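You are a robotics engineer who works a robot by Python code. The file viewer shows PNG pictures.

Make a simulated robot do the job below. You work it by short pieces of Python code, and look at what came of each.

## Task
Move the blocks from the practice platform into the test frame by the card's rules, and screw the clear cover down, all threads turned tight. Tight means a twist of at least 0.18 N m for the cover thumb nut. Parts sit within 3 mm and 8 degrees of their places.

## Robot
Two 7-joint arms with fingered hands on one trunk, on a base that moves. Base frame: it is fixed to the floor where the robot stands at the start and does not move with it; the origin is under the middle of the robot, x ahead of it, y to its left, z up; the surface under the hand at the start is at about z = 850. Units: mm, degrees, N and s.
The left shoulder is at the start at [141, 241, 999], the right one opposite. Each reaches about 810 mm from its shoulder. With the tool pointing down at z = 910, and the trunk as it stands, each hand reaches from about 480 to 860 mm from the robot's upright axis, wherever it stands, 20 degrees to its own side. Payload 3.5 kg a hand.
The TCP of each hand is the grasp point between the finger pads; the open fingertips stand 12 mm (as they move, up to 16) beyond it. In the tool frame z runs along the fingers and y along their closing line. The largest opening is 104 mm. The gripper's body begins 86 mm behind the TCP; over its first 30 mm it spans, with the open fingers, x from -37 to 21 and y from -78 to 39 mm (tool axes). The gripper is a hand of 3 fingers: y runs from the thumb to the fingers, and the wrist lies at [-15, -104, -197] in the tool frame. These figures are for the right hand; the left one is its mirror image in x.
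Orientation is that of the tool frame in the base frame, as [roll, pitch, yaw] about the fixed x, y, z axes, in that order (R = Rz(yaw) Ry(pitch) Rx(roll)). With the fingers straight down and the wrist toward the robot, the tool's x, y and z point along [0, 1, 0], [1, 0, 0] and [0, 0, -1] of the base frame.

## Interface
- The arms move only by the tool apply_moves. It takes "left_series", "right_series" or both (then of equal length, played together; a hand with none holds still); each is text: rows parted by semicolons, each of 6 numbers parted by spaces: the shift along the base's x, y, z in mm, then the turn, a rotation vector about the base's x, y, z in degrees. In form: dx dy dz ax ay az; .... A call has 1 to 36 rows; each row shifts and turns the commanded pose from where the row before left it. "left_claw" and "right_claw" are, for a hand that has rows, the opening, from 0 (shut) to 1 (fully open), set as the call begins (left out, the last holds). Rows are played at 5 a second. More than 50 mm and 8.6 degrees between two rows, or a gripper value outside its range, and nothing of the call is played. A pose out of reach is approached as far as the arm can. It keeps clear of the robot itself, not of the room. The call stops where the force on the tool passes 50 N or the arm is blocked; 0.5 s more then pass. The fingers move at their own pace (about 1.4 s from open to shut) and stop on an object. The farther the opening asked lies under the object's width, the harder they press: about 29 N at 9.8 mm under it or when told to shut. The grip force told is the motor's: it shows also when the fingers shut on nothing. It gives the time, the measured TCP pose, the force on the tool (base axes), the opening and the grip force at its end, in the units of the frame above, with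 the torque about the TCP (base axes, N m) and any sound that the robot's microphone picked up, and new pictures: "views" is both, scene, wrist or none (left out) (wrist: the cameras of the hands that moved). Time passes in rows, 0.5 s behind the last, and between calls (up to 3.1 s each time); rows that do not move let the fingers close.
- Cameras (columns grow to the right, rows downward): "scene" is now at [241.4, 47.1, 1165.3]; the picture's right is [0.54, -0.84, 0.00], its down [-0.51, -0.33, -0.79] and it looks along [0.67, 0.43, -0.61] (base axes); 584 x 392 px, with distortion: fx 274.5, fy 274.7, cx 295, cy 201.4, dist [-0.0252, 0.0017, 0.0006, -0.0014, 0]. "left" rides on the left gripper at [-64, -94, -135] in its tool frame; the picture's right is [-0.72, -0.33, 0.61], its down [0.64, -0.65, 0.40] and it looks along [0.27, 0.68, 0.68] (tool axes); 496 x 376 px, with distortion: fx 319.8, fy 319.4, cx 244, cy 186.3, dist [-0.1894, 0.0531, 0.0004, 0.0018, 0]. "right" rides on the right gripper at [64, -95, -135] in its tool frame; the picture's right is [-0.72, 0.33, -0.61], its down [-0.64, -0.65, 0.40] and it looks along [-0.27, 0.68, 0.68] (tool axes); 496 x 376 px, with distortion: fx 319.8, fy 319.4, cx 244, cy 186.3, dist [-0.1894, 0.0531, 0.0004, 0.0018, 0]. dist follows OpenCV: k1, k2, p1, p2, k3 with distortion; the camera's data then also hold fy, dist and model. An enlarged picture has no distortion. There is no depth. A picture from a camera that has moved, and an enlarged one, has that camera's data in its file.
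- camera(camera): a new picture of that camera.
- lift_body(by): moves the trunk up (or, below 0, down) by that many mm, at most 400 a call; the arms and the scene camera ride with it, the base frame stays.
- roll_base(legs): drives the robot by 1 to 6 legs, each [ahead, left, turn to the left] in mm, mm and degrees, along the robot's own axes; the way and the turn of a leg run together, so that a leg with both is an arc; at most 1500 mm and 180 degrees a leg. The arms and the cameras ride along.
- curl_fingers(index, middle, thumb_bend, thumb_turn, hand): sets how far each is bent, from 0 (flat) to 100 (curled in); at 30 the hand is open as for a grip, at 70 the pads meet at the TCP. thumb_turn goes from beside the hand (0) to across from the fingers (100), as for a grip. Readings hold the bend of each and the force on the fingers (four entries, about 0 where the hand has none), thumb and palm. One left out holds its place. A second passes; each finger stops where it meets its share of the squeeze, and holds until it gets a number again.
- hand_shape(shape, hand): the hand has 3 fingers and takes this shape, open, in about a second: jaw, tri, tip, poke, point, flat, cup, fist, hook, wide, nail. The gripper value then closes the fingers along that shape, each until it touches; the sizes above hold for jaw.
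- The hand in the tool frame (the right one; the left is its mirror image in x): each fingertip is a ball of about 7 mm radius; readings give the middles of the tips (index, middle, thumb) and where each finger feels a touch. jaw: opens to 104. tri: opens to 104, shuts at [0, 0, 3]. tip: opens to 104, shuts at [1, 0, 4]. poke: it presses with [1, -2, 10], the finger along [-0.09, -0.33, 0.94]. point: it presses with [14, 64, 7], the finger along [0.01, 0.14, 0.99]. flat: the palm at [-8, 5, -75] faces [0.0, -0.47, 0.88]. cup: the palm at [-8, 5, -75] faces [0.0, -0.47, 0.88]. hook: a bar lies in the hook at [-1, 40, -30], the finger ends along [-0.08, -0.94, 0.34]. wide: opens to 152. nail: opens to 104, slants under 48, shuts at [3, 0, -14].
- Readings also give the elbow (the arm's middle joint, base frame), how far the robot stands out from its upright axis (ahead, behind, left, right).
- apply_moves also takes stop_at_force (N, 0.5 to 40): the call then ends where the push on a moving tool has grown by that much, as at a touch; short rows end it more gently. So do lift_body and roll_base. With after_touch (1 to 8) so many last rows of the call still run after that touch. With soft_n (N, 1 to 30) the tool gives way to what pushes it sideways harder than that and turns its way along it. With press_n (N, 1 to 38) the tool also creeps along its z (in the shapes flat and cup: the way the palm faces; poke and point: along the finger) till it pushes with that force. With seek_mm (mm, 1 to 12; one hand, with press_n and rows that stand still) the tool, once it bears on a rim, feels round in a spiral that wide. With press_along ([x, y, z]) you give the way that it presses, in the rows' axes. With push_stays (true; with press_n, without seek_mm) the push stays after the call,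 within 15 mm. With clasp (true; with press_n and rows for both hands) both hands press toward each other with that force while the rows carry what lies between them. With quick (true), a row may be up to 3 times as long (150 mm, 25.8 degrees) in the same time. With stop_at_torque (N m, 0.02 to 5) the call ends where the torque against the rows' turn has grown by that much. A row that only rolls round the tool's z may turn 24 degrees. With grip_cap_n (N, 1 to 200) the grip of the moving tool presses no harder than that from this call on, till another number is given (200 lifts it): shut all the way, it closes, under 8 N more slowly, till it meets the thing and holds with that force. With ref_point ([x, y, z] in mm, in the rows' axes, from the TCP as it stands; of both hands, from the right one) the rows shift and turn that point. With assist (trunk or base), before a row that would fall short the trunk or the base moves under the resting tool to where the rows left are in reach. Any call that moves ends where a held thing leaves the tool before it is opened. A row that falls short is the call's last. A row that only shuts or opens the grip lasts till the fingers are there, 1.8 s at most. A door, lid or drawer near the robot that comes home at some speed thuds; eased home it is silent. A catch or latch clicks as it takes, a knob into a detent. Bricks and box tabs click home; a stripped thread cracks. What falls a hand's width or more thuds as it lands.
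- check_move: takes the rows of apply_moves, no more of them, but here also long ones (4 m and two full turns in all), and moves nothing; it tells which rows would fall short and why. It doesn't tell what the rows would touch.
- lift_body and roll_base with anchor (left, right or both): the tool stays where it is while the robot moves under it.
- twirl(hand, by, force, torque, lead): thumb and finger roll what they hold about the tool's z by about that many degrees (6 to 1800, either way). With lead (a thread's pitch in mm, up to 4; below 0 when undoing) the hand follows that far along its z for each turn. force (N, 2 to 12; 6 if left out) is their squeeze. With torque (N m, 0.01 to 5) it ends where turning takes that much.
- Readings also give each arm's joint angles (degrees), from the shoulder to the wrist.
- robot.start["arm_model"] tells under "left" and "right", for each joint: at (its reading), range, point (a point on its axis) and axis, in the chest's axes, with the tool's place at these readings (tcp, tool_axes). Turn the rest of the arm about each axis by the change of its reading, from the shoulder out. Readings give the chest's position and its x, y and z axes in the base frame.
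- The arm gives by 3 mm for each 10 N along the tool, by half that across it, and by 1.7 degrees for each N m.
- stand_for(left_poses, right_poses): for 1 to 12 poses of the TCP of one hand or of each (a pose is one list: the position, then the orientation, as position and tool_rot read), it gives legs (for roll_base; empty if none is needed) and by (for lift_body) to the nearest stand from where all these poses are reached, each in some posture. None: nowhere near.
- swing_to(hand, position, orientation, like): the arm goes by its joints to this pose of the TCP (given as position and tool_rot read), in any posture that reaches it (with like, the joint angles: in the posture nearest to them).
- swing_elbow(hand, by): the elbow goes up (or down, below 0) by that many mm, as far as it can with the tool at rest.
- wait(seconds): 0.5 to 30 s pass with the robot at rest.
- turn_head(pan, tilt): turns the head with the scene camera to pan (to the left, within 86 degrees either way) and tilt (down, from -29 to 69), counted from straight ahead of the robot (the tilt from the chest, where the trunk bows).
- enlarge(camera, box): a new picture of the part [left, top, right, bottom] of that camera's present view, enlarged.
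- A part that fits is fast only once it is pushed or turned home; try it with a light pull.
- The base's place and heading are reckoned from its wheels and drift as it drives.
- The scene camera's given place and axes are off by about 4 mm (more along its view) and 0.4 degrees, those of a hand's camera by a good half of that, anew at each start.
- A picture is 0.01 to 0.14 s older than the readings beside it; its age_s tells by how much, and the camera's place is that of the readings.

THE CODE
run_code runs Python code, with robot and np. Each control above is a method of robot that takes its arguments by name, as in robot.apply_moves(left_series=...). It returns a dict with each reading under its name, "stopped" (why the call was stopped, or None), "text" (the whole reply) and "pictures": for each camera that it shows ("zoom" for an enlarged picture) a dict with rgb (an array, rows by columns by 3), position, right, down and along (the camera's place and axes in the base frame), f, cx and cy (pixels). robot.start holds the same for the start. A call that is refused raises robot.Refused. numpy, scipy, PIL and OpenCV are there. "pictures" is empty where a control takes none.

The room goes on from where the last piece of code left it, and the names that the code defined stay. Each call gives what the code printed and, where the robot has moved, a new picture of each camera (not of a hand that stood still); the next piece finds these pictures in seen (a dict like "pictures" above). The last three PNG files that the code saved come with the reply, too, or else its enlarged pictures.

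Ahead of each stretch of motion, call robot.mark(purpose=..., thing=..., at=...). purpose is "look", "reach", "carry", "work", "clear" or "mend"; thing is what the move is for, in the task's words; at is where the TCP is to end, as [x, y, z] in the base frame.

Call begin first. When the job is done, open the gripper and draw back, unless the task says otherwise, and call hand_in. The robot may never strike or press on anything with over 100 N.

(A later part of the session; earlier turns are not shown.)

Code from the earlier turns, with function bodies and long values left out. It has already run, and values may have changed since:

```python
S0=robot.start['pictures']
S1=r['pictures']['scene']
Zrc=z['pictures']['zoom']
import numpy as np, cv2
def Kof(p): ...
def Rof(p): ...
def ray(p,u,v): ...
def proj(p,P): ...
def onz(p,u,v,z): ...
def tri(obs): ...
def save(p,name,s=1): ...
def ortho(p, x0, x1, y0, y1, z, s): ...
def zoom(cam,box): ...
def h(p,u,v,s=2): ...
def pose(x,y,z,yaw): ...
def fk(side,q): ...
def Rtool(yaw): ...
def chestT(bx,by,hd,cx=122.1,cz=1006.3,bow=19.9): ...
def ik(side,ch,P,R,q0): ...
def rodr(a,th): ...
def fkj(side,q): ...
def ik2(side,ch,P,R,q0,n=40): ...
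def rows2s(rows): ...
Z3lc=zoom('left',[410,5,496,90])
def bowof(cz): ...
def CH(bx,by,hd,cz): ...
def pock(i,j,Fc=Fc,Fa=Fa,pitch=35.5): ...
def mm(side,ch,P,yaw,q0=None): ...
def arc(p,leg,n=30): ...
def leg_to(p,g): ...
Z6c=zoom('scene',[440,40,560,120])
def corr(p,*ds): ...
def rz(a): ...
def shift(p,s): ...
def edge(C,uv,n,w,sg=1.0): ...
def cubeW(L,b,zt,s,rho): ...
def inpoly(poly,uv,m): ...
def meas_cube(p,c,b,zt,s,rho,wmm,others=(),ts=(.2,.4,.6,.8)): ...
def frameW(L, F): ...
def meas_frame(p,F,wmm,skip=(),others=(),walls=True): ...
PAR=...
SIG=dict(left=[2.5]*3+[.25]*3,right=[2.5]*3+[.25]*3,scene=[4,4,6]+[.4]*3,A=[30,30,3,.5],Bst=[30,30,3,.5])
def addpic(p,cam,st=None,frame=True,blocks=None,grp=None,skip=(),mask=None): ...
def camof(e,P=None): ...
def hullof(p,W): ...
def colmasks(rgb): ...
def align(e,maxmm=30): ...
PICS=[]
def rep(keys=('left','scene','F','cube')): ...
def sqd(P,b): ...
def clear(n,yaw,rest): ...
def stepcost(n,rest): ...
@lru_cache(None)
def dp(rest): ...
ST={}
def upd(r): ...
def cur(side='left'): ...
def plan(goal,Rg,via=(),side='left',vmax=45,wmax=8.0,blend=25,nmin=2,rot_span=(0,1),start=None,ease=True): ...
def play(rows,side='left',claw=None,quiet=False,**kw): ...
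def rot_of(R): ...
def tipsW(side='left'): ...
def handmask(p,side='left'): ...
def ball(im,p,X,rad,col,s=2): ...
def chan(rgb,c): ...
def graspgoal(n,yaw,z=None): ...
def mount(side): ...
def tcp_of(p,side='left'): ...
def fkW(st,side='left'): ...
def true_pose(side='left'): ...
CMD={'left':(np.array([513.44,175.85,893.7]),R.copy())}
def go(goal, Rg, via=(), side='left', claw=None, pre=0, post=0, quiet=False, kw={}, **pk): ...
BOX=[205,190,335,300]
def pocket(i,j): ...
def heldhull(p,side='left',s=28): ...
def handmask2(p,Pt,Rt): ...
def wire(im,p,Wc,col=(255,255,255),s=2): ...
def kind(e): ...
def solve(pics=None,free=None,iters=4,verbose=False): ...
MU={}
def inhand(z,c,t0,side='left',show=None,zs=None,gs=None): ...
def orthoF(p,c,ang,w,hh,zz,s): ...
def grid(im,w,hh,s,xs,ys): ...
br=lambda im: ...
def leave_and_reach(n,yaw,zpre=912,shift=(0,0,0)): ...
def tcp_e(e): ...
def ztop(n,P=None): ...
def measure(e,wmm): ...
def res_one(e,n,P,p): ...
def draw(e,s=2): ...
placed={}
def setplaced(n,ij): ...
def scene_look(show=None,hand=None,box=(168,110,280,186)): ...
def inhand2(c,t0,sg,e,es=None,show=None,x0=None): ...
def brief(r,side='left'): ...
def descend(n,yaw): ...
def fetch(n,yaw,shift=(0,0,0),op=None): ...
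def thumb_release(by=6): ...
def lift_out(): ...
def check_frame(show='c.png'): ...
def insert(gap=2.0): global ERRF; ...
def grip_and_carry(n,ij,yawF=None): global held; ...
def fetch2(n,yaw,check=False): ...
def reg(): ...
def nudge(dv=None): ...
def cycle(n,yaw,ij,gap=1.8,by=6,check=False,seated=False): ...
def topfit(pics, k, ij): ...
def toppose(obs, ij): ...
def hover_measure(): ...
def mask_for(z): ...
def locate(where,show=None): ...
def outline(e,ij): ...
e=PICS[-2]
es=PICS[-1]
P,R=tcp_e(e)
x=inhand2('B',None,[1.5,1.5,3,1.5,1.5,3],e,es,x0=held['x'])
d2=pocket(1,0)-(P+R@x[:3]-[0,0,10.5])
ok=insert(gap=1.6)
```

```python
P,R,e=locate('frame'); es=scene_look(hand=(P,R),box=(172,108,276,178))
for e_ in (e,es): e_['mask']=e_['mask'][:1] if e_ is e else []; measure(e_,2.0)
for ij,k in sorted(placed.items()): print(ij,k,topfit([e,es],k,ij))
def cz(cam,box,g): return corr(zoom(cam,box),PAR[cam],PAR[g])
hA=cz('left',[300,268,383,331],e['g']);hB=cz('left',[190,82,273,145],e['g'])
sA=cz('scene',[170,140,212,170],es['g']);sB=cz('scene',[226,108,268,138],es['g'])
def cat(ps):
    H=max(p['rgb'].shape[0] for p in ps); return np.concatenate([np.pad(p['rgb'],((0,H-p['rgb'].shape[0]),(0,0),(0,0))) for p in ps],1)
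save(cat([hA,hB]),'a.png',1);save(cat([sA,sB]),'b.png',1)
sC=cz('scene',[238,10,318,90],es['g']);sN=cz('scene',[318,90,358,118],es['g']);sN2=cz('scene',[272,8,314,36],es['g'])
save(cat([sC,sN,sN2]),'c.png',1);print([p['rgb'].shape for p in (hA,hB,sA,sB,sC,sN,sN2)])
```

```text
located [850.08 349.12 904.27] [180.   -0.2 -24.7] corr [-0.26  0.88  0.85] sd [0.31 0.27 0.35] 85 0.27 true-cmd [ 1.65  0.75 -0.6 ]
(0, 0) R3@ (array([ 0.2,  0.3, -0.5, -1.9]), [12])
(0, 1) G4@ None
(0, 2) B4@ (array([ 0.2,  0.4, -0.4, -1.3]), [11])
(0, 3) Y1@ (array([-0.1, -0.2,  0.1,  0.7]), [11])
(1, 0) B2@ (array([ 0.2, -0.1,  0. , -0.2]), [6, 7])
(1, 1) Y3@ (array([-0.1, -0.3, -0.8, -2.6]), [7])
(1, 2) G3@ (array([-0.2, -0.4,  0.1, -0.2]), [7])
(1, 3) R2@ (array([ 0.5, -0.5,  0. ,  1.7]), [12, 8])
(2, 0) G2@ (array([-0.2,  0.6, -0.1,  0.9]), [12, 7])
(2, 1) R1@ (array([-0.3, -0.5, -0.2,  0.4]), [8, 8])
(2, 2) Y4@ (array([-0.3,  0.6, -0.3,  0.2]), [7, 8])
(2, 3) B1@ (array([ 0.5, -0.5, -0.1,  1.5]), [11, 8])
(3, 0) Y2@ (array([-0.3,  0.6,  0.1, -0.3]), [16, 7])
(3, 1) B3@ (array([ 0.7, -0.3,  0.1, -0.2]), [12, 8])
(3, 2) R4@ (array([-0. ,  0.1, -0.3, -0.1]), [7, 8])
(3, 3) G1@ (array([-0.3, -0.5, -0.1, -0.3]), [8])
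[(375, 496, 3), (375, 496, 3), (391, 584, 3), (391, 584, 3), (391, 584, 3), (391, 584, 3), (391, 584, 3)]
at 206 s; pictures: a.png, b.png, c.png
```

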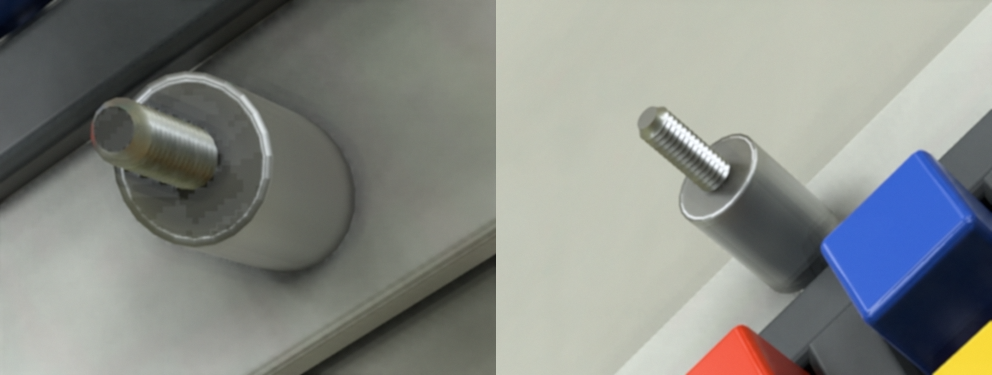

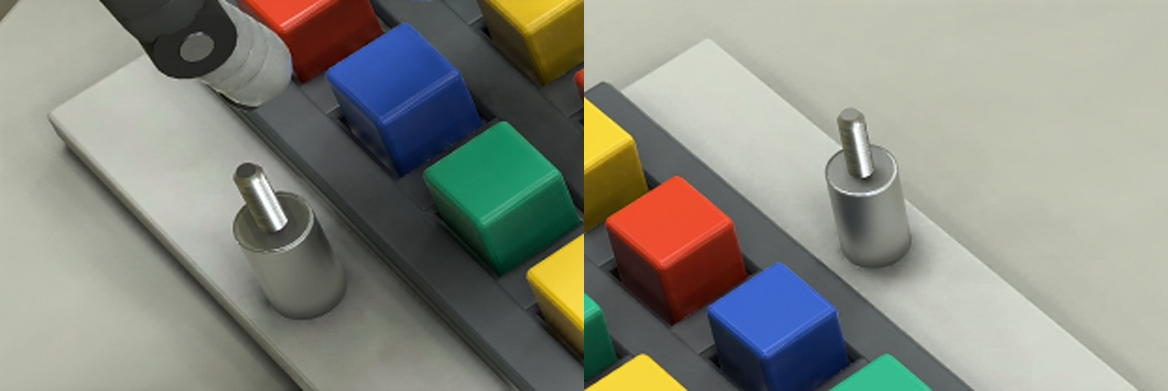

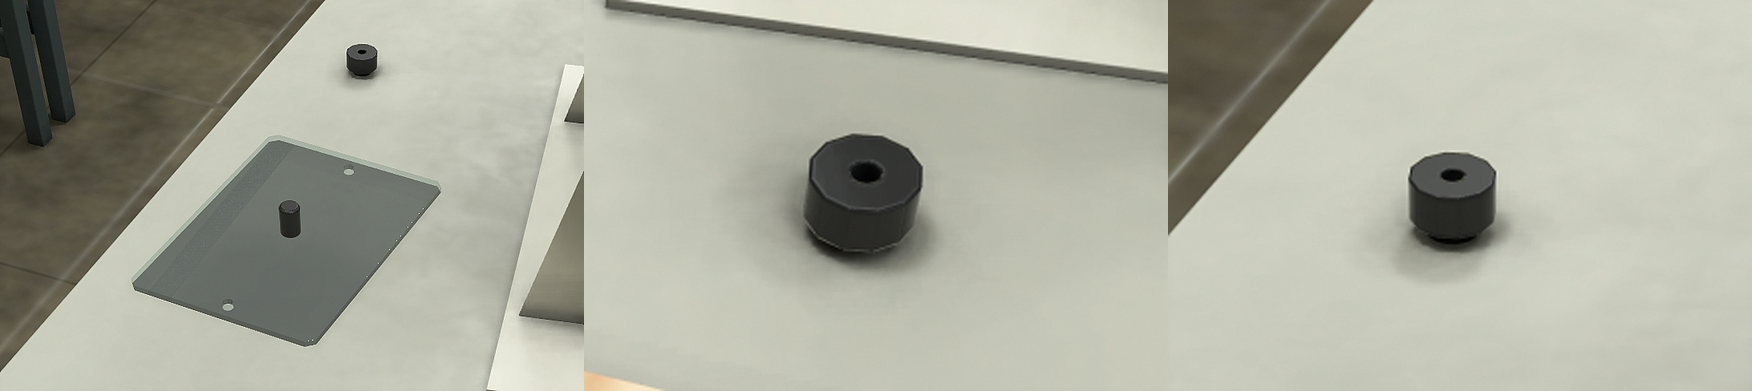

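```python
def toF(X): return rz(PAR['F'][2]).T@(np.array(X)-[PAR['F'][0],PAR['F'][1],0])
for n,o in dict(Atop=[(hA,113,128),(sA,247,170)],Ash=[(hA,193,159),(sA,274,222)],Btop=[(hB,153,122),(sB,266,115)],Bsh=[(hB,222,177),(sB,276,170)]).items():
    X,rs=tri(o);print(n,X,rs,toF(X))
dA=np.linalg.norm(hA['position']-[849,392,897]);print('stud dia',np.linalg.norm(onz(hA,178,186,886)-onz(hA,205,130,886)),'post dia',np.linalg.norm(onz(hA,170,243,882)-onz(hA,215,76,882)),np.linalg.norm(onz(sB,243,170,882)-onz(sB,311,170,882)),np.linalg.norm(onz(sB,256,135,892)-onz(sB,283,135,892)))
c6=shift(corr(Z6c,PAR['scene'],PAR['g6s']),PAR['Bst'])
rc=shift(corr(Zrc,PAR['right'],PAR['g0r']),PAR['A']); lc=shift(corr(Z3lc,PAR['left'],PAR['g3l']),PAR['A'])
for n,o in dict(knobtop=[(sC,289,205),h(c6,429,314),(rc,208,240),(lc,372,163)],knobbase=[(sC,290,232),h(c6,400,361)],h1spot=[(sC,228,307),h(c6,149,386),(rc,103,164)],h1top=[(sC,228,303),h(c6,154,377)],h2spot=[(sC,348,172),h(c6,632,355)],h2top=[(sC,349,168),h(c6,639,347)],
   n2top=[(sN2,1452-1168,175),h(c6,922,205)],c1=[(sC,133,281),h(c6,52,258)],c2=[(sC,310,342),h(c6,205,517)],c3=[(sC,440,184),h(c6,765,472)],c4=[(sC,273,136),h(c6,575,226)]).items(): print(n,*tri(o))
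for zz in (866,870): print('n1',onz(sN,866-584,172,zz),np.linalg.norm(onz(sN,809-584,162,zz)-onz(sN,924-584,180,zz)),'hole',np.linalg.norm(onz(sN,850-584,172,zz)-onz(sN,883-584,172,zz)))
X=onz(sN,866-584,172,869);v=X-sN['position'];v[2]=0;v/=np.linalg.norm(v)
for zz in (869,860,855,850): print(zz,proj(sN,np.r_[X[:2]-v[:2]*13,zz]),proj(sN,np.r_[X[:2]-v[:2]*9,zz]))
print('knob dia',np.linalg.norm(onz(sC,279,206,878)-onz(sC,300,206,878)),'hole dia',np.linalg.norm(onz(*h(c6,138,386),850)-onz(*h(c6,161,386),850)))
print('card foot',onz(sC,565,65,853),onz(sC,519,315,853),onz(sN,608-584,3,853),'card top',tri([(S1,247,101),(S0['right'],226,215)])[0]+[-8,-17,0])
```

```text
Atop [850.04 391.84 896.61] [0.1, 0.1] [  0.73  93.63 896.61]
Ash [849.96 392.17 880.7 ] [0.31, 0.31] [  0.52  93.88 880.7 ]
Btop [770.44 221.46 896.37] [0.0, 0.0] [  0.59 -94.44 896.37]
Bsh [770.19 222.36 881.44] [0.01, 0.01] [ -0.02 -93.73 881.44]
stud dia 5.681527432536128 post dia 15.924147402327481 14.96783800738182 5.877442233844406
knobtop [ 821.91 -132.03  873.57] [0.86, 0.52, 0.62, 0.59]
knobbase [ 823.76 -134.19  852.63] [0.45, 0.45]
h1spot [831.99 -38.69 850.14] [0.06, 0.15, 0.09]
h1top [830.66 -37.02 854.95] [0.25, 0.25]
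h2spot [ 813.45 -225.97  849.79] [0.2, 0.2]
h2top [ 811.87 -224.32  854.28] [0.33, 0.33]
n2top [ 856.17 -365.46  865.05] [0.3, 0.3]
c1 [903.79 -33.06 856.2 ] [0.3, 0.3]
c2 [763.01 -25.5  848.13] [0.4, 0.4]
c3 [ 737.46 -225.91  855.79] [0.28, 0.28]
c4 [ 884.62 -243.95  854.07] [0.27, 0.27]
n1 [552.14  34.91 866.  ] 25.8324082776666 hole 7.346953527083477
n1 [551.28  39.67 870.  ] 25.65303649153415 hole 7.295938687018226
869 [[275.45 212.16]] [[277.46 199.85]]
860 [[270.09 244.81]] [[272.1  232.53]]
855 [[267.16 262.68]] [[269.17 250.43]]
850 [[264.26 280.37]] [[266.26 268.14]]
knob dia 15.290820841043287 hole dia 8.571762963095061
card foot [ 698.66 -429.09  853.  ] [ 633.24 -100.67  853.  ] [628.3  -14.67 853.  ] card top [ 589.97  -22.08 1119.71]
at 206 s; pictures: none, as the robot has not moved
```

```python
sv=corr(seen['scene'],PAR['scene'])
print('legs',onz(sv,313,310,0),onz(sv,225,272,0),'corners',onz(sv,136,182,850),onz(sv,353,267,850),'far edge',onz(sv,296,0,850))
STUD={'A':np.r_[PAR['F'][:2],0]+rz(PAR['F'][2])@[.3,94,896.5],'B':np.r_[PAR['F'][:2],0]+rz(PAR['F'][2])@[.3,-94,896.5]}
TG=dict(knob=(822.7,-132.3,872),mid=(809.8,307.3,905),A=(*STUD['A'][:2],900),B=(*STUD['B'][:2],900),n1=(552,35,864),n2=(856,-365,864))
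ys=np.arange(-90,121,15)
for st in [(1240,250,160),(1250,300,165),(1230,230,150)]:
    ch=CH(*st,1304.5);print(st,'rel yaw',ys)
    for k,P_ in TG.items():
        print('%5s'%k,np.array([mm('left',ch,P_,st[2]+y)[0] for y in ys]).round().astype(int))
```

```text
legs [419.79 491.37   0.  ] [916.89 479.24   0.  ] corners [958.77 496.1  850.  ] [371.43 511.24 850.  ] far edge [ 913.85 -560.46  850.  ]
(1240, 250, 160) rel yaw [-90 -75 -60 -45 -30 -15   0  15  30  45  60  75  90 105 120]
 knob [30  4 22 48 46 18 34 29 25 23 22 23 26 18 11]
  mid [53 45 39 34 31 30 30 19  9  1 -1 -1 -1 -1 -1]
    A [47 49 44 40 38 35 25 15  7  0 -1 -1 -1 -1 -1]
    B [55 48 42 36 31 28 27 28 18  8 -1 -1 -1 -1 -1]
   n1 [-1 -1 -1 -1 31 48 57 62 62 52 44 37 26 -1 -1]
   n2 [-1 -1 -1 -1 -1 38  0  0  2  6 15 20 25 28 30]
(1250, 300, 165) rel yaw [-90 -75 -60 -45 -30 -15   0  15  30  45  60  75  90 105 120]
code8:18: RuntimeWarning: divide by zero encountered in scalar divide
  dq=np.degrees(Ji@e+(np.eye(7)-Ji@J)@g); dq*=min(1,20/np.abs(dq).max())
 knob [36 32 17  7 40 49 43 37 33 31 30 32 29 19 12]
  mid [53 46 40 35 31 30 30 20 10  1 -1 -1 -1 -1 -1]
    A [49 47 42 38 36 35 24 15  6 -1 -1 -1 -1 -1 -1]
    B [54 52 45 39 34 31 29 30 20 10  2 -1 -1 -1 -1]
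   n1 [-1 -1 -1 -1 -1 26 42 48 50 47 38 10 -1 -1 -1]
   n2 [-1 -1 -1 -1 -1 -1 27 45 32 -1 32 46 51 52 50]
(1230, 230, 150) rel yaw [-90 -75 -60 -45 -30 -15   0  15  30  45  60  75  90 105 120]
 knob [41 48 48 43 15  7  8 18 21 19 17 16 12  7 15]
  mid [46 40 34 29 25 23 23 21 10  0 -1 -1 -1 -1 -1]
    A [52 45 39 35 32 32 26 16  7 -1 -1 -1 -1 -1 -1]
    B [48 42 35 30 25 21 20 20 20  9  0 -1 -1 -1 -1]
   n1 [-1 -1 -1 29 48 60 69 67 64 56 45 35 27 22 20]
   n2 [-1 -1 -1 -1 -1 17 13  9 -1 -1  2  3 12  8  9]
at 206 s; pictures: none, as the robot has not moved
```

```python
def clearance(path):
    out=[]
    obst=[np.array([917,479.]),np.array([420,491.])]+[np.array([x,491-(x-420)*.024]) for x in range(440,900,40)]
    for x,y,hd in path:
        Rb=rz(hd)[:2,:2];c=1e9
        for o in obst:
            l=Rb.T@(o-[x,y]);dx=max(l[0]-290,-240-l[0],0);dy=max(abs(l[1])-303,0);c=min(c,np.hypot(dx,dy)-22)
        top=np.hypot(max(x-(950+y*.02),0),max(y-503,0));out.append((c,top))
    return np.array(out)
pS=tuple(ST['robot x, y, heading']);W1=(900,855,-96);W2=(1270,590,-165);W3=(1252,280,-198)
l1=leg_to(pS,W1);l2=leg_to(W1,W2);l3=leg_to(W2,W3);print(pS,l1,l2,l3)
path=np.vstack([arc(pS,l1,8),arc(W1,l2,10),arc(W2,l3,8)])
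for p_,c_ in zip(path,clearance(path)):
    hand=p_[:2]+rz(p_[2])[:2,:2]@[330,480]; print(p_.round(),c_.round(),hand.round())
```

```text
(404.3, 822.8, -94.0) [-75.28439305661462, 491.03222604286344, -2.0] [-41.23519269683971, 482.0605762935293, -69.0] [10.016858062525356, 314.69669732684747, -33.0]
[466. 828. -94.] [ 12. 325.] [920. 463.]
[528. 832. -94.] [ 16. 329.] [981. 466.]
[590. 837. -95.] [ 22. 334.] [1041.  468.]
[652. 841. -95.] [ 26. 338.] [1101.  470.]
[714. 845. -95.] [ 34. 342.] [1162.  472.]
[776. 849. -96.] [ 42. 346.] [1222.  474.]
[838. 852. -96.] [ 51. 349.] [1283.  475.]
[900. 855. -96.] [ 60. 352.] [1343.  477.]
[ 948.  851. -103.] [ 58. 348.] [1342.  422.]
[ 996.  842. -110.] [ 56. 340.] [1335.  368.]
[1042.  826. -117.] [ 54. 332.] [1322.  316.]
[1085.  806. -124.] [ 53. 325.] [1303.  265.]
[1126.  780. -131.] [ 53. 320.] [1277.  217.]
[1164.  749. -137.] [ 53. 317.] [1246.  173.]
[1197.  715. -144.] [ 53. 315.] [1210.  132.]
[1227.  676. -151.] [ 54. 315.] [1169.   96.]
[1251.  634. -158.] [ 56. 317.] [1124.   66.]
[1270.  590. -165.] [ 58. 320.] [1076.   41.]
[1278.  551. -169.] [ 56. 320.] [1044.   18.]
[1282.  512. -173.] [ 55. 322.] [1011.   -3.]
[1284.  473. -177.] [ 55. 325.] [977. -22.]
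[1283.  434. -182.] [ 56. 325.] [941. -38.]
[1280.  394. -186.] [ 57. 322.] [904. -51.]
[1273.  356. -190.] [ 60. 316.] [867. -62.]
[1264.  317. -194.] [ 64. 308.] [829. -69.]
[1252.  280. -198.] [ 68. 296.] [790. -75.]
at 206 s; pictures: none, as the robot has not moved
```

```python
hp=np.r_[np.array(pS[:2])+rz(pS[2])[:2,:2]@[330,480],1010]
robot.mark(purpose='clear',thing='test frame',at=hp.round(1).tolist())
C0=CMD['left'][0]
r=go(hp,Rtool(-94),via=[C0+[0,0,55]],blend=40,rot_span=(.2,1))
Zlast=zoom('scene',[172,108,276,178])
robot.mark(purpose='reach',thing='clear cover (drive to the far side of the table)',at=[790,-75,1010])
r=upd(robot.roll_base(legs=[l1,l2])); brief(r); print(r['robot x, y, heading'])
```

```text
time 207.8 | position [858.1, 459.8, 1009.8] | tool_rot [179.6, -0.2, -4.2] | force [-0.5, -0.3, 1.2] | gripper_width 24.9
time 214.0 | position [1062.2, 53.5, 1009.9] | tool_rot [179.7, -0.1, -74.7] | force [0.1, 1.0, -0.2] | gripper_width 24.9
   >> cut short: leg 2
[1260.2, 600.1, -164.2]
at 214 s; pictures: scene, right, left, 399_zoom.png
```

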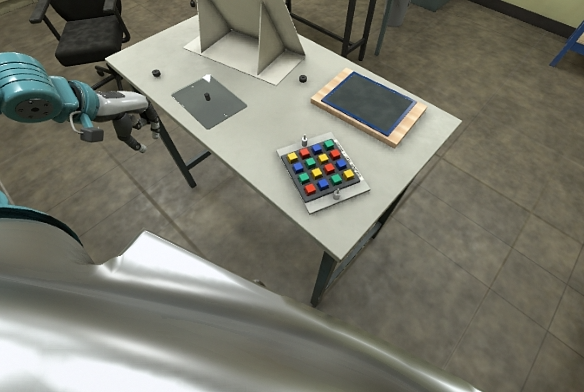

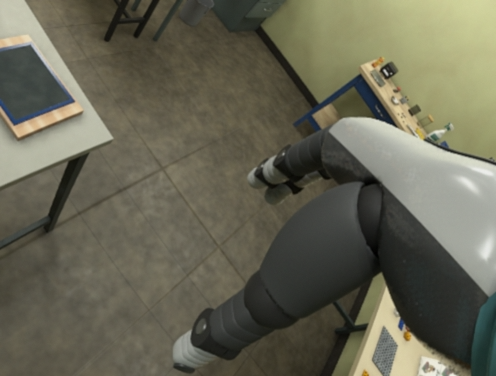

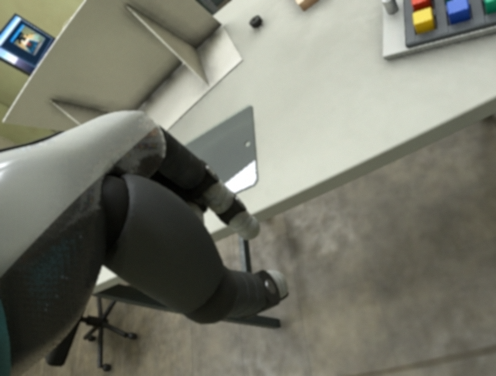

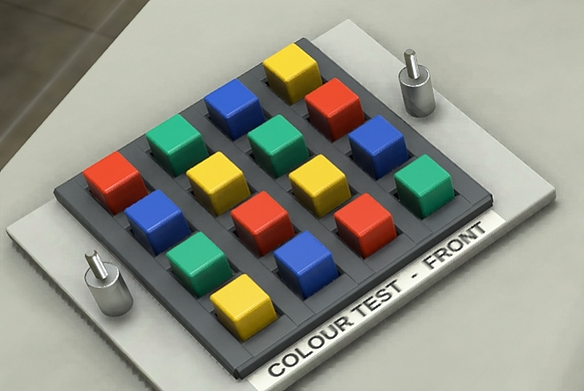

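```python
print(r['stopped']);print('\n'.join(l for l in r['text'].split('\n') if not l.startswith(('left_','right_'))))
V8=dict(seen);sv=corr(V8['scene'],PAR['scene'])
print('leg',onz(sv,314,305,0),'corner',onz(sv,339,258,850),'other leg',onz(sv,192,186,0),'knob',onz(sv,207,95,874),'n1',onz(sv,303,77,866),'n2',onz(sv,156,71,866))
Z8c=zoom('scene',[140,55,260,135]);save(Z8c,'a.png',2)
Z8f=zoom('scene',[262,128,386,214]);
save(zoom('scene',[230,230,400,344]),'b.png',2)
```

```text
None
time: 214.0
trunk travel left (down, up): [-397.0, 357.0]
robot x, y, heading: [1260.2, 600.1, -164.2]
stands out: [482.0, 240.0, 596.0, 536.0]
chest position: [1234.7, 594.4, 1302.2]
chest axes: [[-0.9613, -0.2682, -0.0628], [0.2688, -0.9632, -0.0004], [-0.0604, -0.0172, 0.998]]
head pan, tilt: [25.0, 60.0]
stops so far: 1
cut short: leg 2
leg [923.77 467.14   0.  ] corner [951.34 494.55 850.  ] other leg [ 867.09 -558.03    0.  ] knob [ 802.37 -121.02  874.  ] n1 [532.68  42.73 866.  ] n2 [ 829.09 -358.83  866.  ]
at 214 s; pictures: a.png, b.png
```

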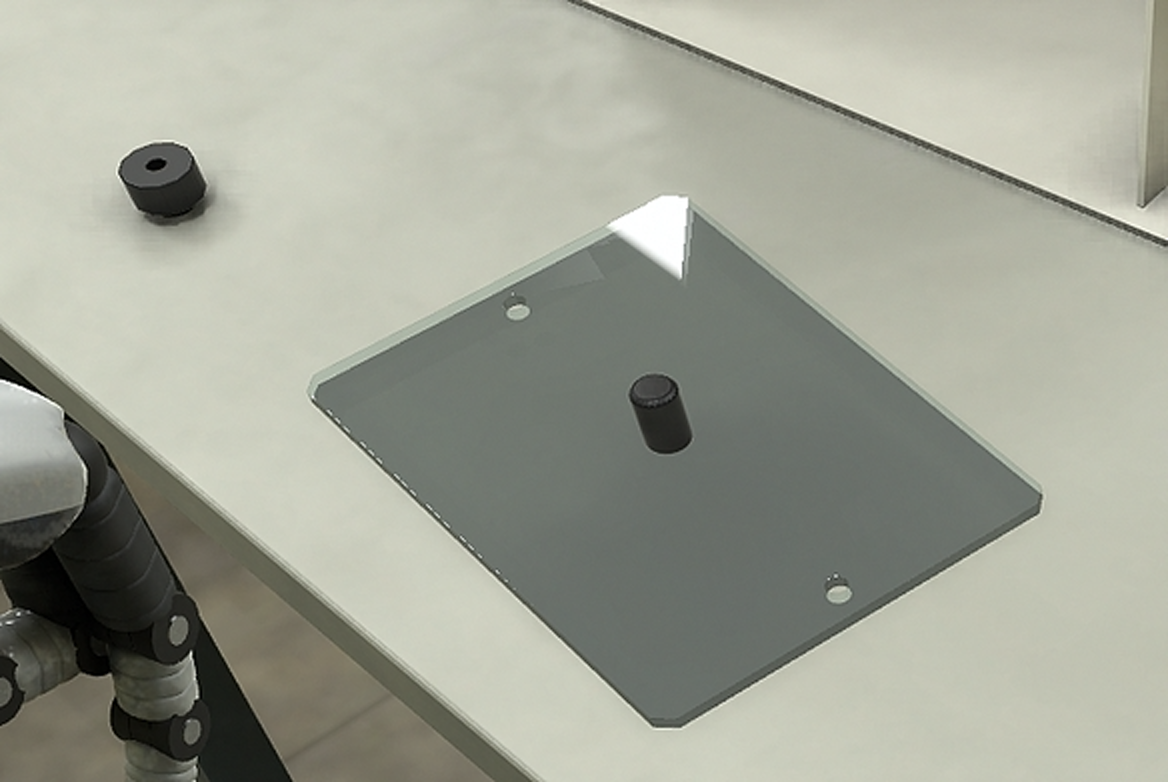

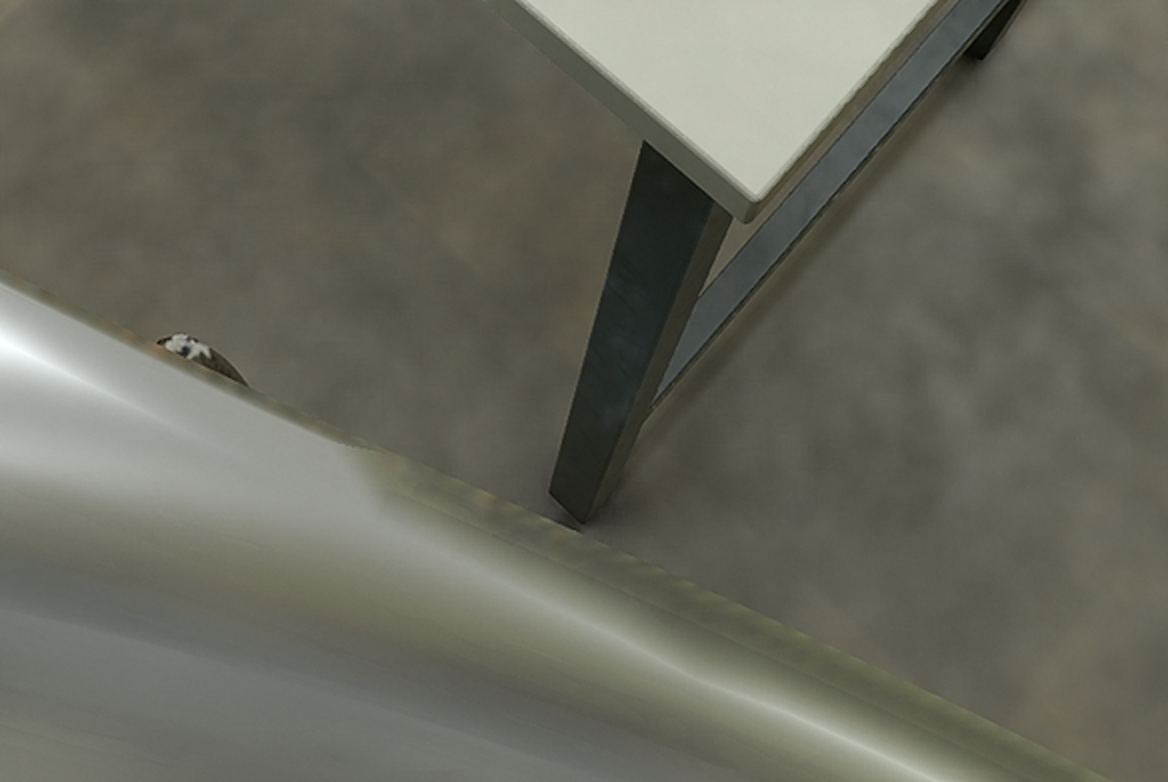

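```python
pS=tuple(r['robot x, y, heading']);W3=(1245,268,-199);l3=leg_to(pS,W3);print(l3)
r=upd(robot.roll_base(legs=[l3])); brief(r); print(r['robot x, y, heading'],r['stopped'])
```

```text
[6.013302684380887, 337.55968246377927, -34.80000000000001]
time 216.8 | position [764.1, -66.1, 1009.7] | tool_rot [179.7, 0.0, -109.9] | force [0.3, 0.2, 0.0] | gripper_width 24.9
[1238.0, 269.1, 160.4] None
at 217 s; pictures: scene, right, left
```

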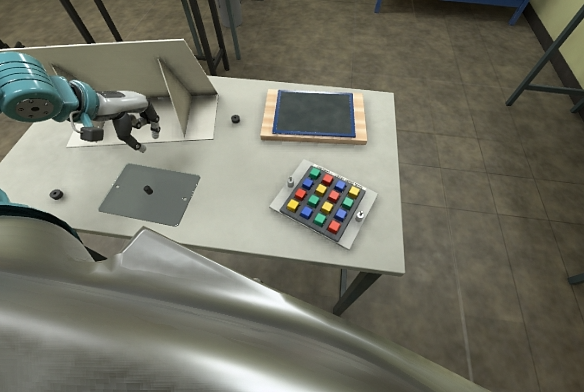

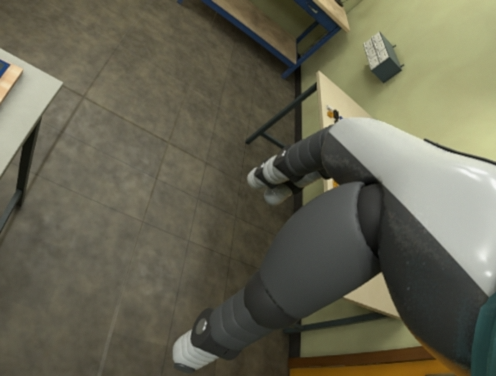

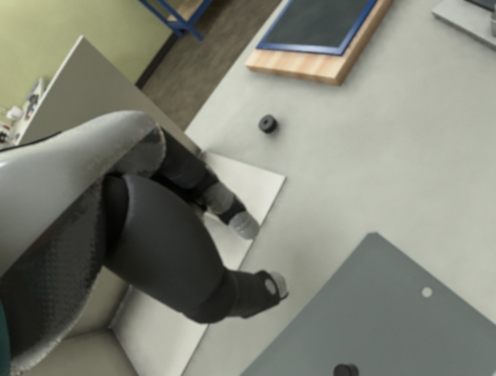

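```python
V9=dict(seen);sv=corr(V9['scene'],PAR['scene'])
Z9f=zoom('scene',[258,156,392,252]);save(Z9f,'a.png',2)
Z9c=zoom('scene',[88,155,212,238]);save(Z9c,'b.png',2)
Z9n1=zoom('scene',[215,105,257,133]);Z9n2=zoom('scene',[36,180,78,208]);Z9h=zoom('left',[300,220,496,376]);Z9hn=zoom('left',[226,92,309,155])
save(cat([Z9n1,Z9n2,Z9h,Z9hn]),'c.png')
print(onz(sv,290,178,896.5),onz(sv,361,213,896.5),STUD,ST['chest position'],ST['chest axes'])
```

```text
[754.41 230.86 896.5 ] [834.55 399.51 896.5 ] {'A': array([849.81, 392.36, 896.5 ]), 'B': array([770.36, 221.98, 896.5 ])} [1218.0, 277.7, 1303.1] [[-0.9401, 0.3349, -0.0628], [-0.3356, -0.942, 0.0003], [-0.0591, 0.0214, 0.998]]
at 217 s; pictures: a.png, b.png
```

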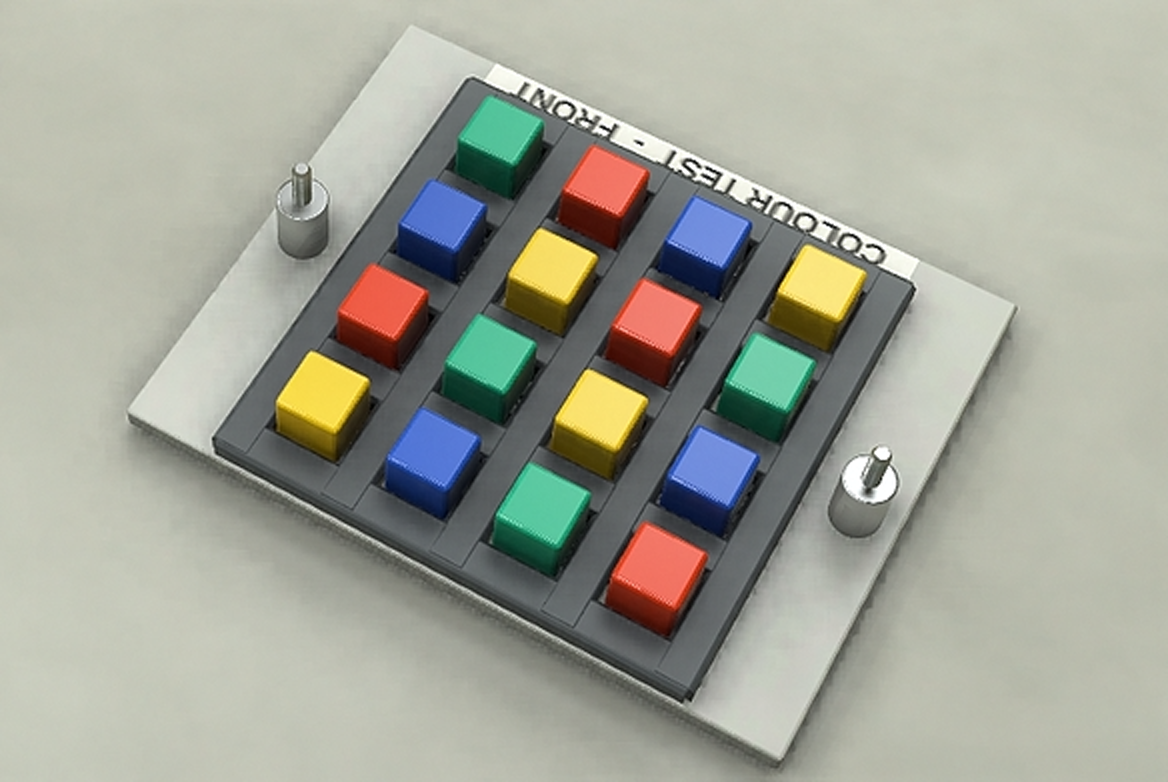

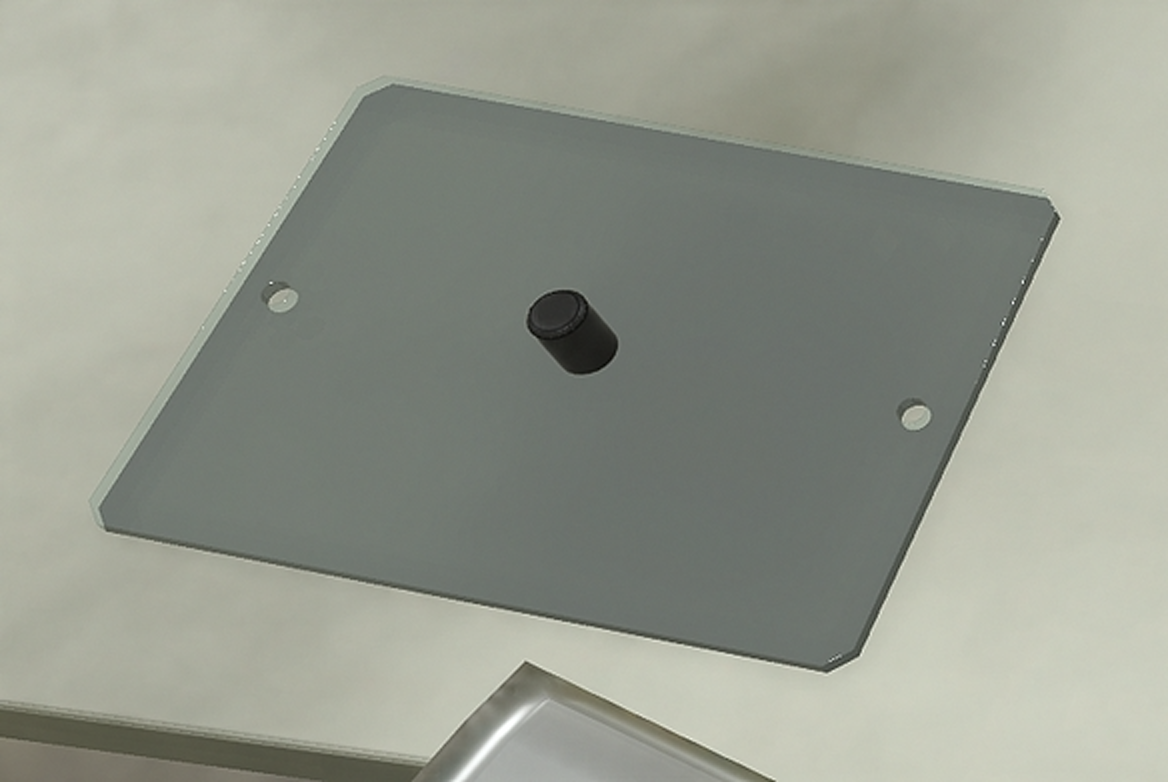

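```python
save(cat([Z9n1,Z9n2,Z9h,Z9hn]),'c.png')
zf=corr(Z9f,PAR['scene']);B9=onz(*h(zf,302,168),896.5);A9=onz(*h(zf,882,453),896.5);print(A9,B9,np.linalg.norm(A9-B9))
ang=np.degrees(np.arctan2(*(A9-B9)[1::-1]))-np.degrees(np.arctan2(*(STUD['A']-STUD['B'])[1::-1]))
c0=np.array([650,300,0.]);mid9=(A9+B9)/2;t=(STUD['A']+STUD['B'])/2-(rz(-ang)@(mid9-c0)+c0)
PAR['D']=np.array([t[0],t[1],-ang,0]);SIG['D']=[100,100,10,.7]
e9=addpic(Z9f,'scene','D',frame=False,blocks=list(placed.values()),skip=list(placed));SIG[e9['g']]=[.01]*3+[.001]*3
for w in (2,1,.7): measure(e9,w);SD=solve([e9],free=['D'],iters=2)
print(PAR['D'],SD['D'],e9['n'],e9['rms'])
Dm=PAR['D'].copy()
def toD(X): X=np.array(X,float); return rz(-Dm[2])@(X-c0-[Dm[0],Dm[1],0])+c0
PARC={k:v.copy() for k,v in PAR.items()};PICSC=PICS;PICS=[]
PAR['F'][:2]=toD(np.r_[PAR['F'][:2],0])[:2];PAR['F'][2]-=Dm[2]
for k in placed.values():
    PAR[k][:2]=toD(np.r_[PAR[k][:2],0])[:2];PAR[k][2]-=Dm[2];MU[k]=PAR[k].copy();SIG[k]=[.3,.3,1]
STUD={k:toD(v) for k,v in STUD.items()};print(PAR['F'],STUD)
zc=corr(Z9c,PAR['scene'])
print('knob top',onz(*h(zc,557,313),874),'from C',toD([822.7,-132.3,874]))
H1=onz(*h(zc,916,416),850);H2=onz(*h(zc,283,299),850);print('holes',H1,H2,(H1+H2)/2,np.linalg.norm(H1-H2),np.degrees(np.arctan2(*(H1-H2)[1::-1])),toD([832,-38.7,850]),toD([813.45,-226,850]))
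c8=corr(Z8c,PAR['scene']);print('hole spacing 8',np.linalg.norm(onz(*h(c8,838,593),850)-onz(*h(c8,518,312),850)))
```

```text
[830.7  401.37 896.5 ] [749.77 231.68 896.5 ] 188.00286427987768
[19.52 -9.75  0.34  0.13] [0.23 0.12 0.05 0.36] 185 0.1455729540085707
[790.39 316.23 -25.33 860.    36.     8.41  22.28   5.83] {'A': array([830.88, 401.06, 896.5 ]), 'B': array([750.44, 231.14, 896.5 ])}
knob top [ 800.76 -122.03  874.  ] from C [ 800.7  -123.44  874.  ]
holes [810.03 -29.86 850.  ] [ 789.32 -216.68  850.  ] [ 799.68 -123.27  850.  ] 187.96145240625435 83.6721762261871 [810.55 -29.89 850.  ] [ 790.91 -217.08  850.  ]
hole spacing 8 187.30673642367898
at 217 s; pictures: none, as the robot has not moved
```

```python
KN=np.array([800.1,-122.9,868.5])
robot.mark(purpose='reach',thing='knob of the clear cover',at=KN.tolist())
r=upd(robot.hand_shape(shape='tri',hand='left'));print(r['left_fingertips'])
P,R=true_pose();print(P,rot_of(R),ST['left_position'])
CMD['left']=((P+np.array(ST['left_position']))/2,R)
Rk=Rtool(170);goal=KN+[0,0,24]
r=go(goal,Rk,via=[goal+[0,0,50]],blend=45,claw=.33,vmax=35);print(r['left_fingertips'],r['left_joint angles'],r['left_elbow'])
P,R=true_pose();print(P,rot_of(R))
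zb=corr(zoom('left',BOX),PAR['left']);im=cv2.resize(zb['rgb'],None,fx=2,fy=2,interpolation=cv2.INTER_CUBIC)
def circ(im,p,c,rad,col=(255,0,255),s=2,R=np.eye(3)):
    t=np.linspace(0,6.2832,48);W=np.array(c)+np.stack([np.cos(t),np.sin(t),0*t],1)@R.T*rad
    cv2.polylines(im,[((proj(p,W)+.5)*s-.5).round().astype(np.int32)],True,col,1)
for zz in (874,854): circ(im,zb,np.r_[KN[:2],zz],7.5)
for X in P+np.array(ST['left_fingertips'])@R.T: ball(im,zb,X,6.7,(0,255,255))
save(im,'a.png')
```

```text
[[-7.0, 53.3, 4.6], [9.6, 50.4, 2.4], [-0.4, -57.8, 2.0]]
[ 764.61  -67.72 1009.46] [179.674261245521, -0.11012120201407646, -110.13379415094445] [763.9, -66.5, 1009.6]
time 219.7 | position [799.6, -122.6, 891.1] | tool_rot [179.9, -0.1, -100.0] | force [0.3, 0.2, -1.0] | gripper_width 35.6
[[-8.9, 24.4, 4.0], [9.3, 23.3, 3.4], [-0.1, -24.0, 2.1]] [81.9, 104.1, -127.7, 112.5, 12.6, -18.2, 76.7] [1070.5, -239.9, 1293.8]
[ 800.92 -124.07  891.51] [179.90324293634808, -0.21950394124952888, -100.03551976179904]
at 220 s; pictures: scene, left, a.png
```

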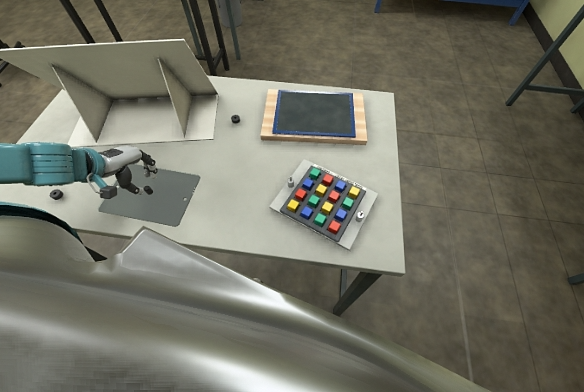

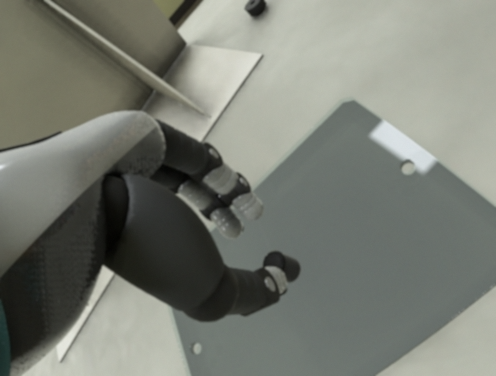

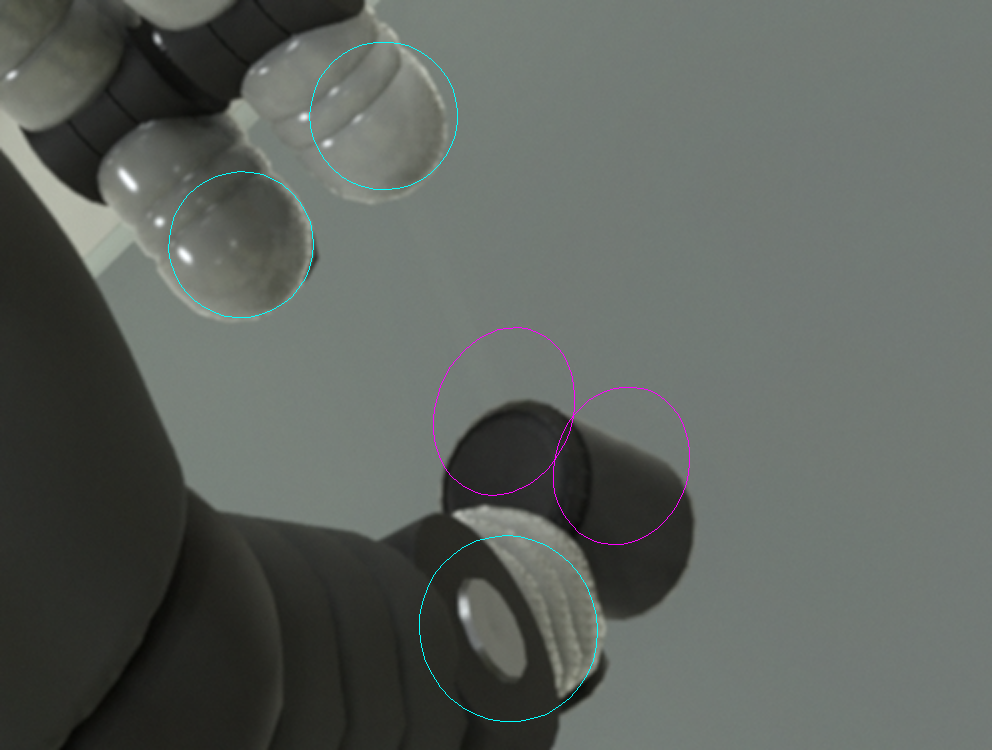

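```python
zs=corr(zoom('scene',[105,148,185,208]),PAR['scene']);im=cv2.resize(zs['rgb'],None,fx=2,fy=2,interpolation=cv2.INTER_CUBIC)
for zz in (874,854): circ(im,zs,np.r_[KN[:2],zz],7.5)
for X in P+np.array(ST['left_fingertips'])@R.T: ball(im,zs,X,6.7,(0,255,255))
save(im,'a.png')
print('knob by hand cam',onz(*h(zb,517,484),874),onz(*h(zb,625,538),854))
pl=corr(seen['left'],PAR['left']);print('holes by hand cam',onz(pl,408,169,850),onz(pl,197,349,850),'n1',onz(pl,255,4,866))
p9=corr(V9['left'],PAR['left']);print('before: hole',onz(p9,427,292,850),'knob',onz(p9,344,372,874),'n1',onz(p9,267,122,866),'scene n1',onz(sv,235,117,866))
print(ST['robot x, y, heading'],ST['chest position'],zs['position'],zc['position'],zs['along'],zc['along'])
```

```text
knob by hand cam [ 806.44 -125.86  874.  ] [ 805.86 -126.9   854.  ]
holes by hand cam [815.58 -34.19 850.  ] [ 795.16 -220.45  850.  ] n1 [547.88  37.82 866.  ]
before: hole [814.97 -32.01 850.  ] knob [ 805.3  -122.83  874.  ] n1 [539.82  42.67 866.  ] scene n1 [529.84  43.79 866.  ]
[1238.0, 268.9, 160.4] [1217.7, 277.2, 1303.1] [1131.96  277.85 1442.98] [1132.26  278.35 1442.98] [-0.5  -0.05 -0.87] [-0.5  -0.05 -0.87]
at 220 s; pictures: a.png
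```

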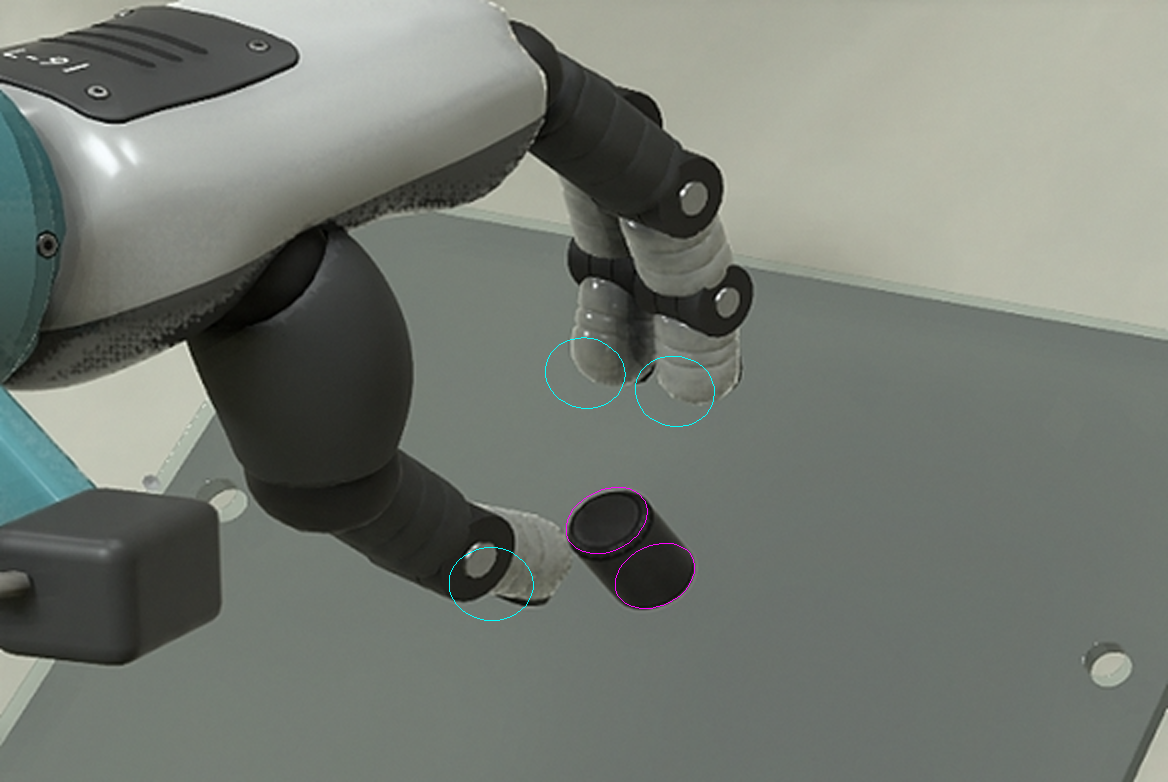

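```python
SH=np.array([5.5,-3.4,0])
PAR['S']=np.array([SH[0],SH[1],0,0.]);MU['S']=PAR['S'].copy();SIG['S']=[3,3,.3,2]
PAR['F'][:2]+=SH[:2]
for k in placed.values(): PAR[k][:2]+=SH[:2];MU[k]=PAR[k].copy()
STUD={k:v+SH for k,v in STUD.items()}
def scam(box,g=None): return shift(corr(zoom('scene',box),PAR['scene'],g if g is not None else np.zeros(6)),PAR['S'])
KN=np.array([805.9,-126.7,868.3]);d=KN-P;print(d)
robot.mark(purpose='reach',thing='knob of the clear cover',at=KN.tolist())
C0=CMD['left'][0]
r=go(C0+d,Rk,via=[C0+[d[0],d[1],-4]],blend=4,vmax=9)
P,R=true_pose();print(P,rot_of(R))
zb=corr(zoom('left',BOX),PAR['left']);im=cv2.resize(zb['rgb'],None,fx=2,fy=2,interpolation=cv2.INTER_CUBIC)
for zz in (874,854): circ(im,zb,np.r_[P[:2],zz],7.5)
save(im,'a.png');print(r['left_finger forces'])
```

```text
[  4.98  -2.63 -23.21]
time 221.1 | position [803.9, -126.1, 870.2] | tool_rot [179.9, -0.1, -100.0] | force [1.6, -0.2, -0.6] | gripper_width 34.3
[ 804.27 -126.44  871.3 ] [179.86183252092223, -0.1563847520719929, -100.12860378237636]
[0.0, 0.1, 0.1, 0.0, 0.0, 0.0]
at 221 s; pictures: scene, left, a.png
```

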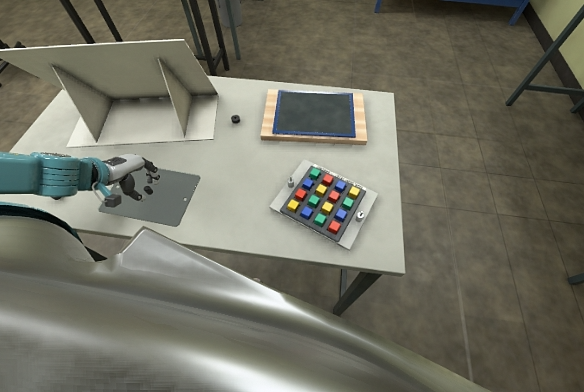

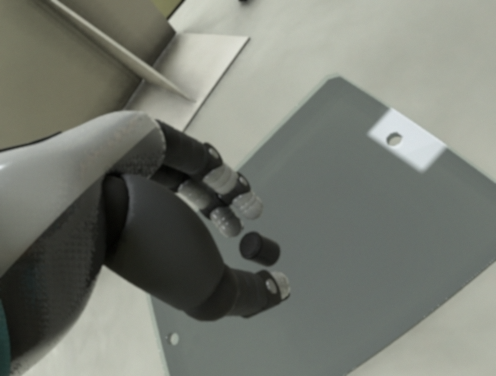

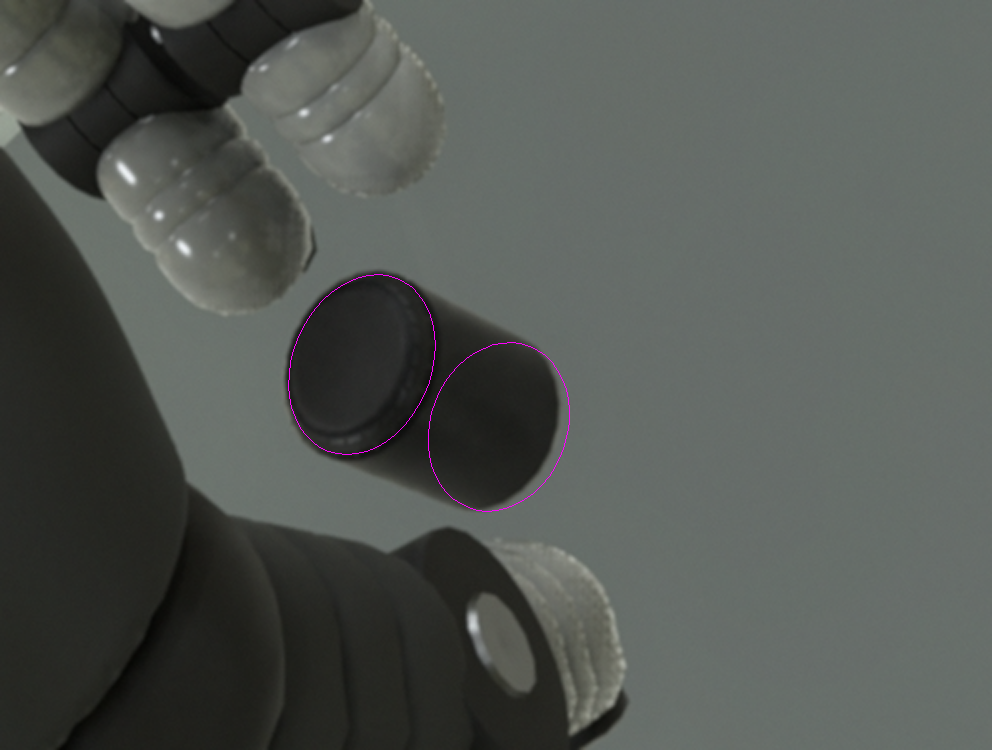

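```python
r=play([[0]*6],claw=0,grip_cap_n=18);print(r['left_fingertips'],r['left_finger forces'],r['left_ft_torque'])
Pc,Rc_=true_pose();print(Pc)
hH1=corr(zoom('left',[352,107,435,170]),PAR['left']);hH2=corr(zoom('left',[132,308,215,371]),PAR['left'])
save(cat([hH1,hH2]),'a.png',2);save(zoom('left',BOX),'b.png')
```

```text
time 222.8 | position [804.2, -126.5, 870.2] | tool_rot [-180.0, -0.1, -100.0] | force [0.0, -0.1, -0.2] | gripper_width 10.1
[[-8.7, 10.9, 3.4], [9.1, 9.5, 2.6], [0.2, -14.2, 3.4]] [1.7, 1.4, 0.1, 0.0, 3.4, 0.0] [-0.04, 0.02, -0.04]
[ 804.77 -126.79  871.28]
at 223 s; pictures: scene, left, a.png, b.png
```

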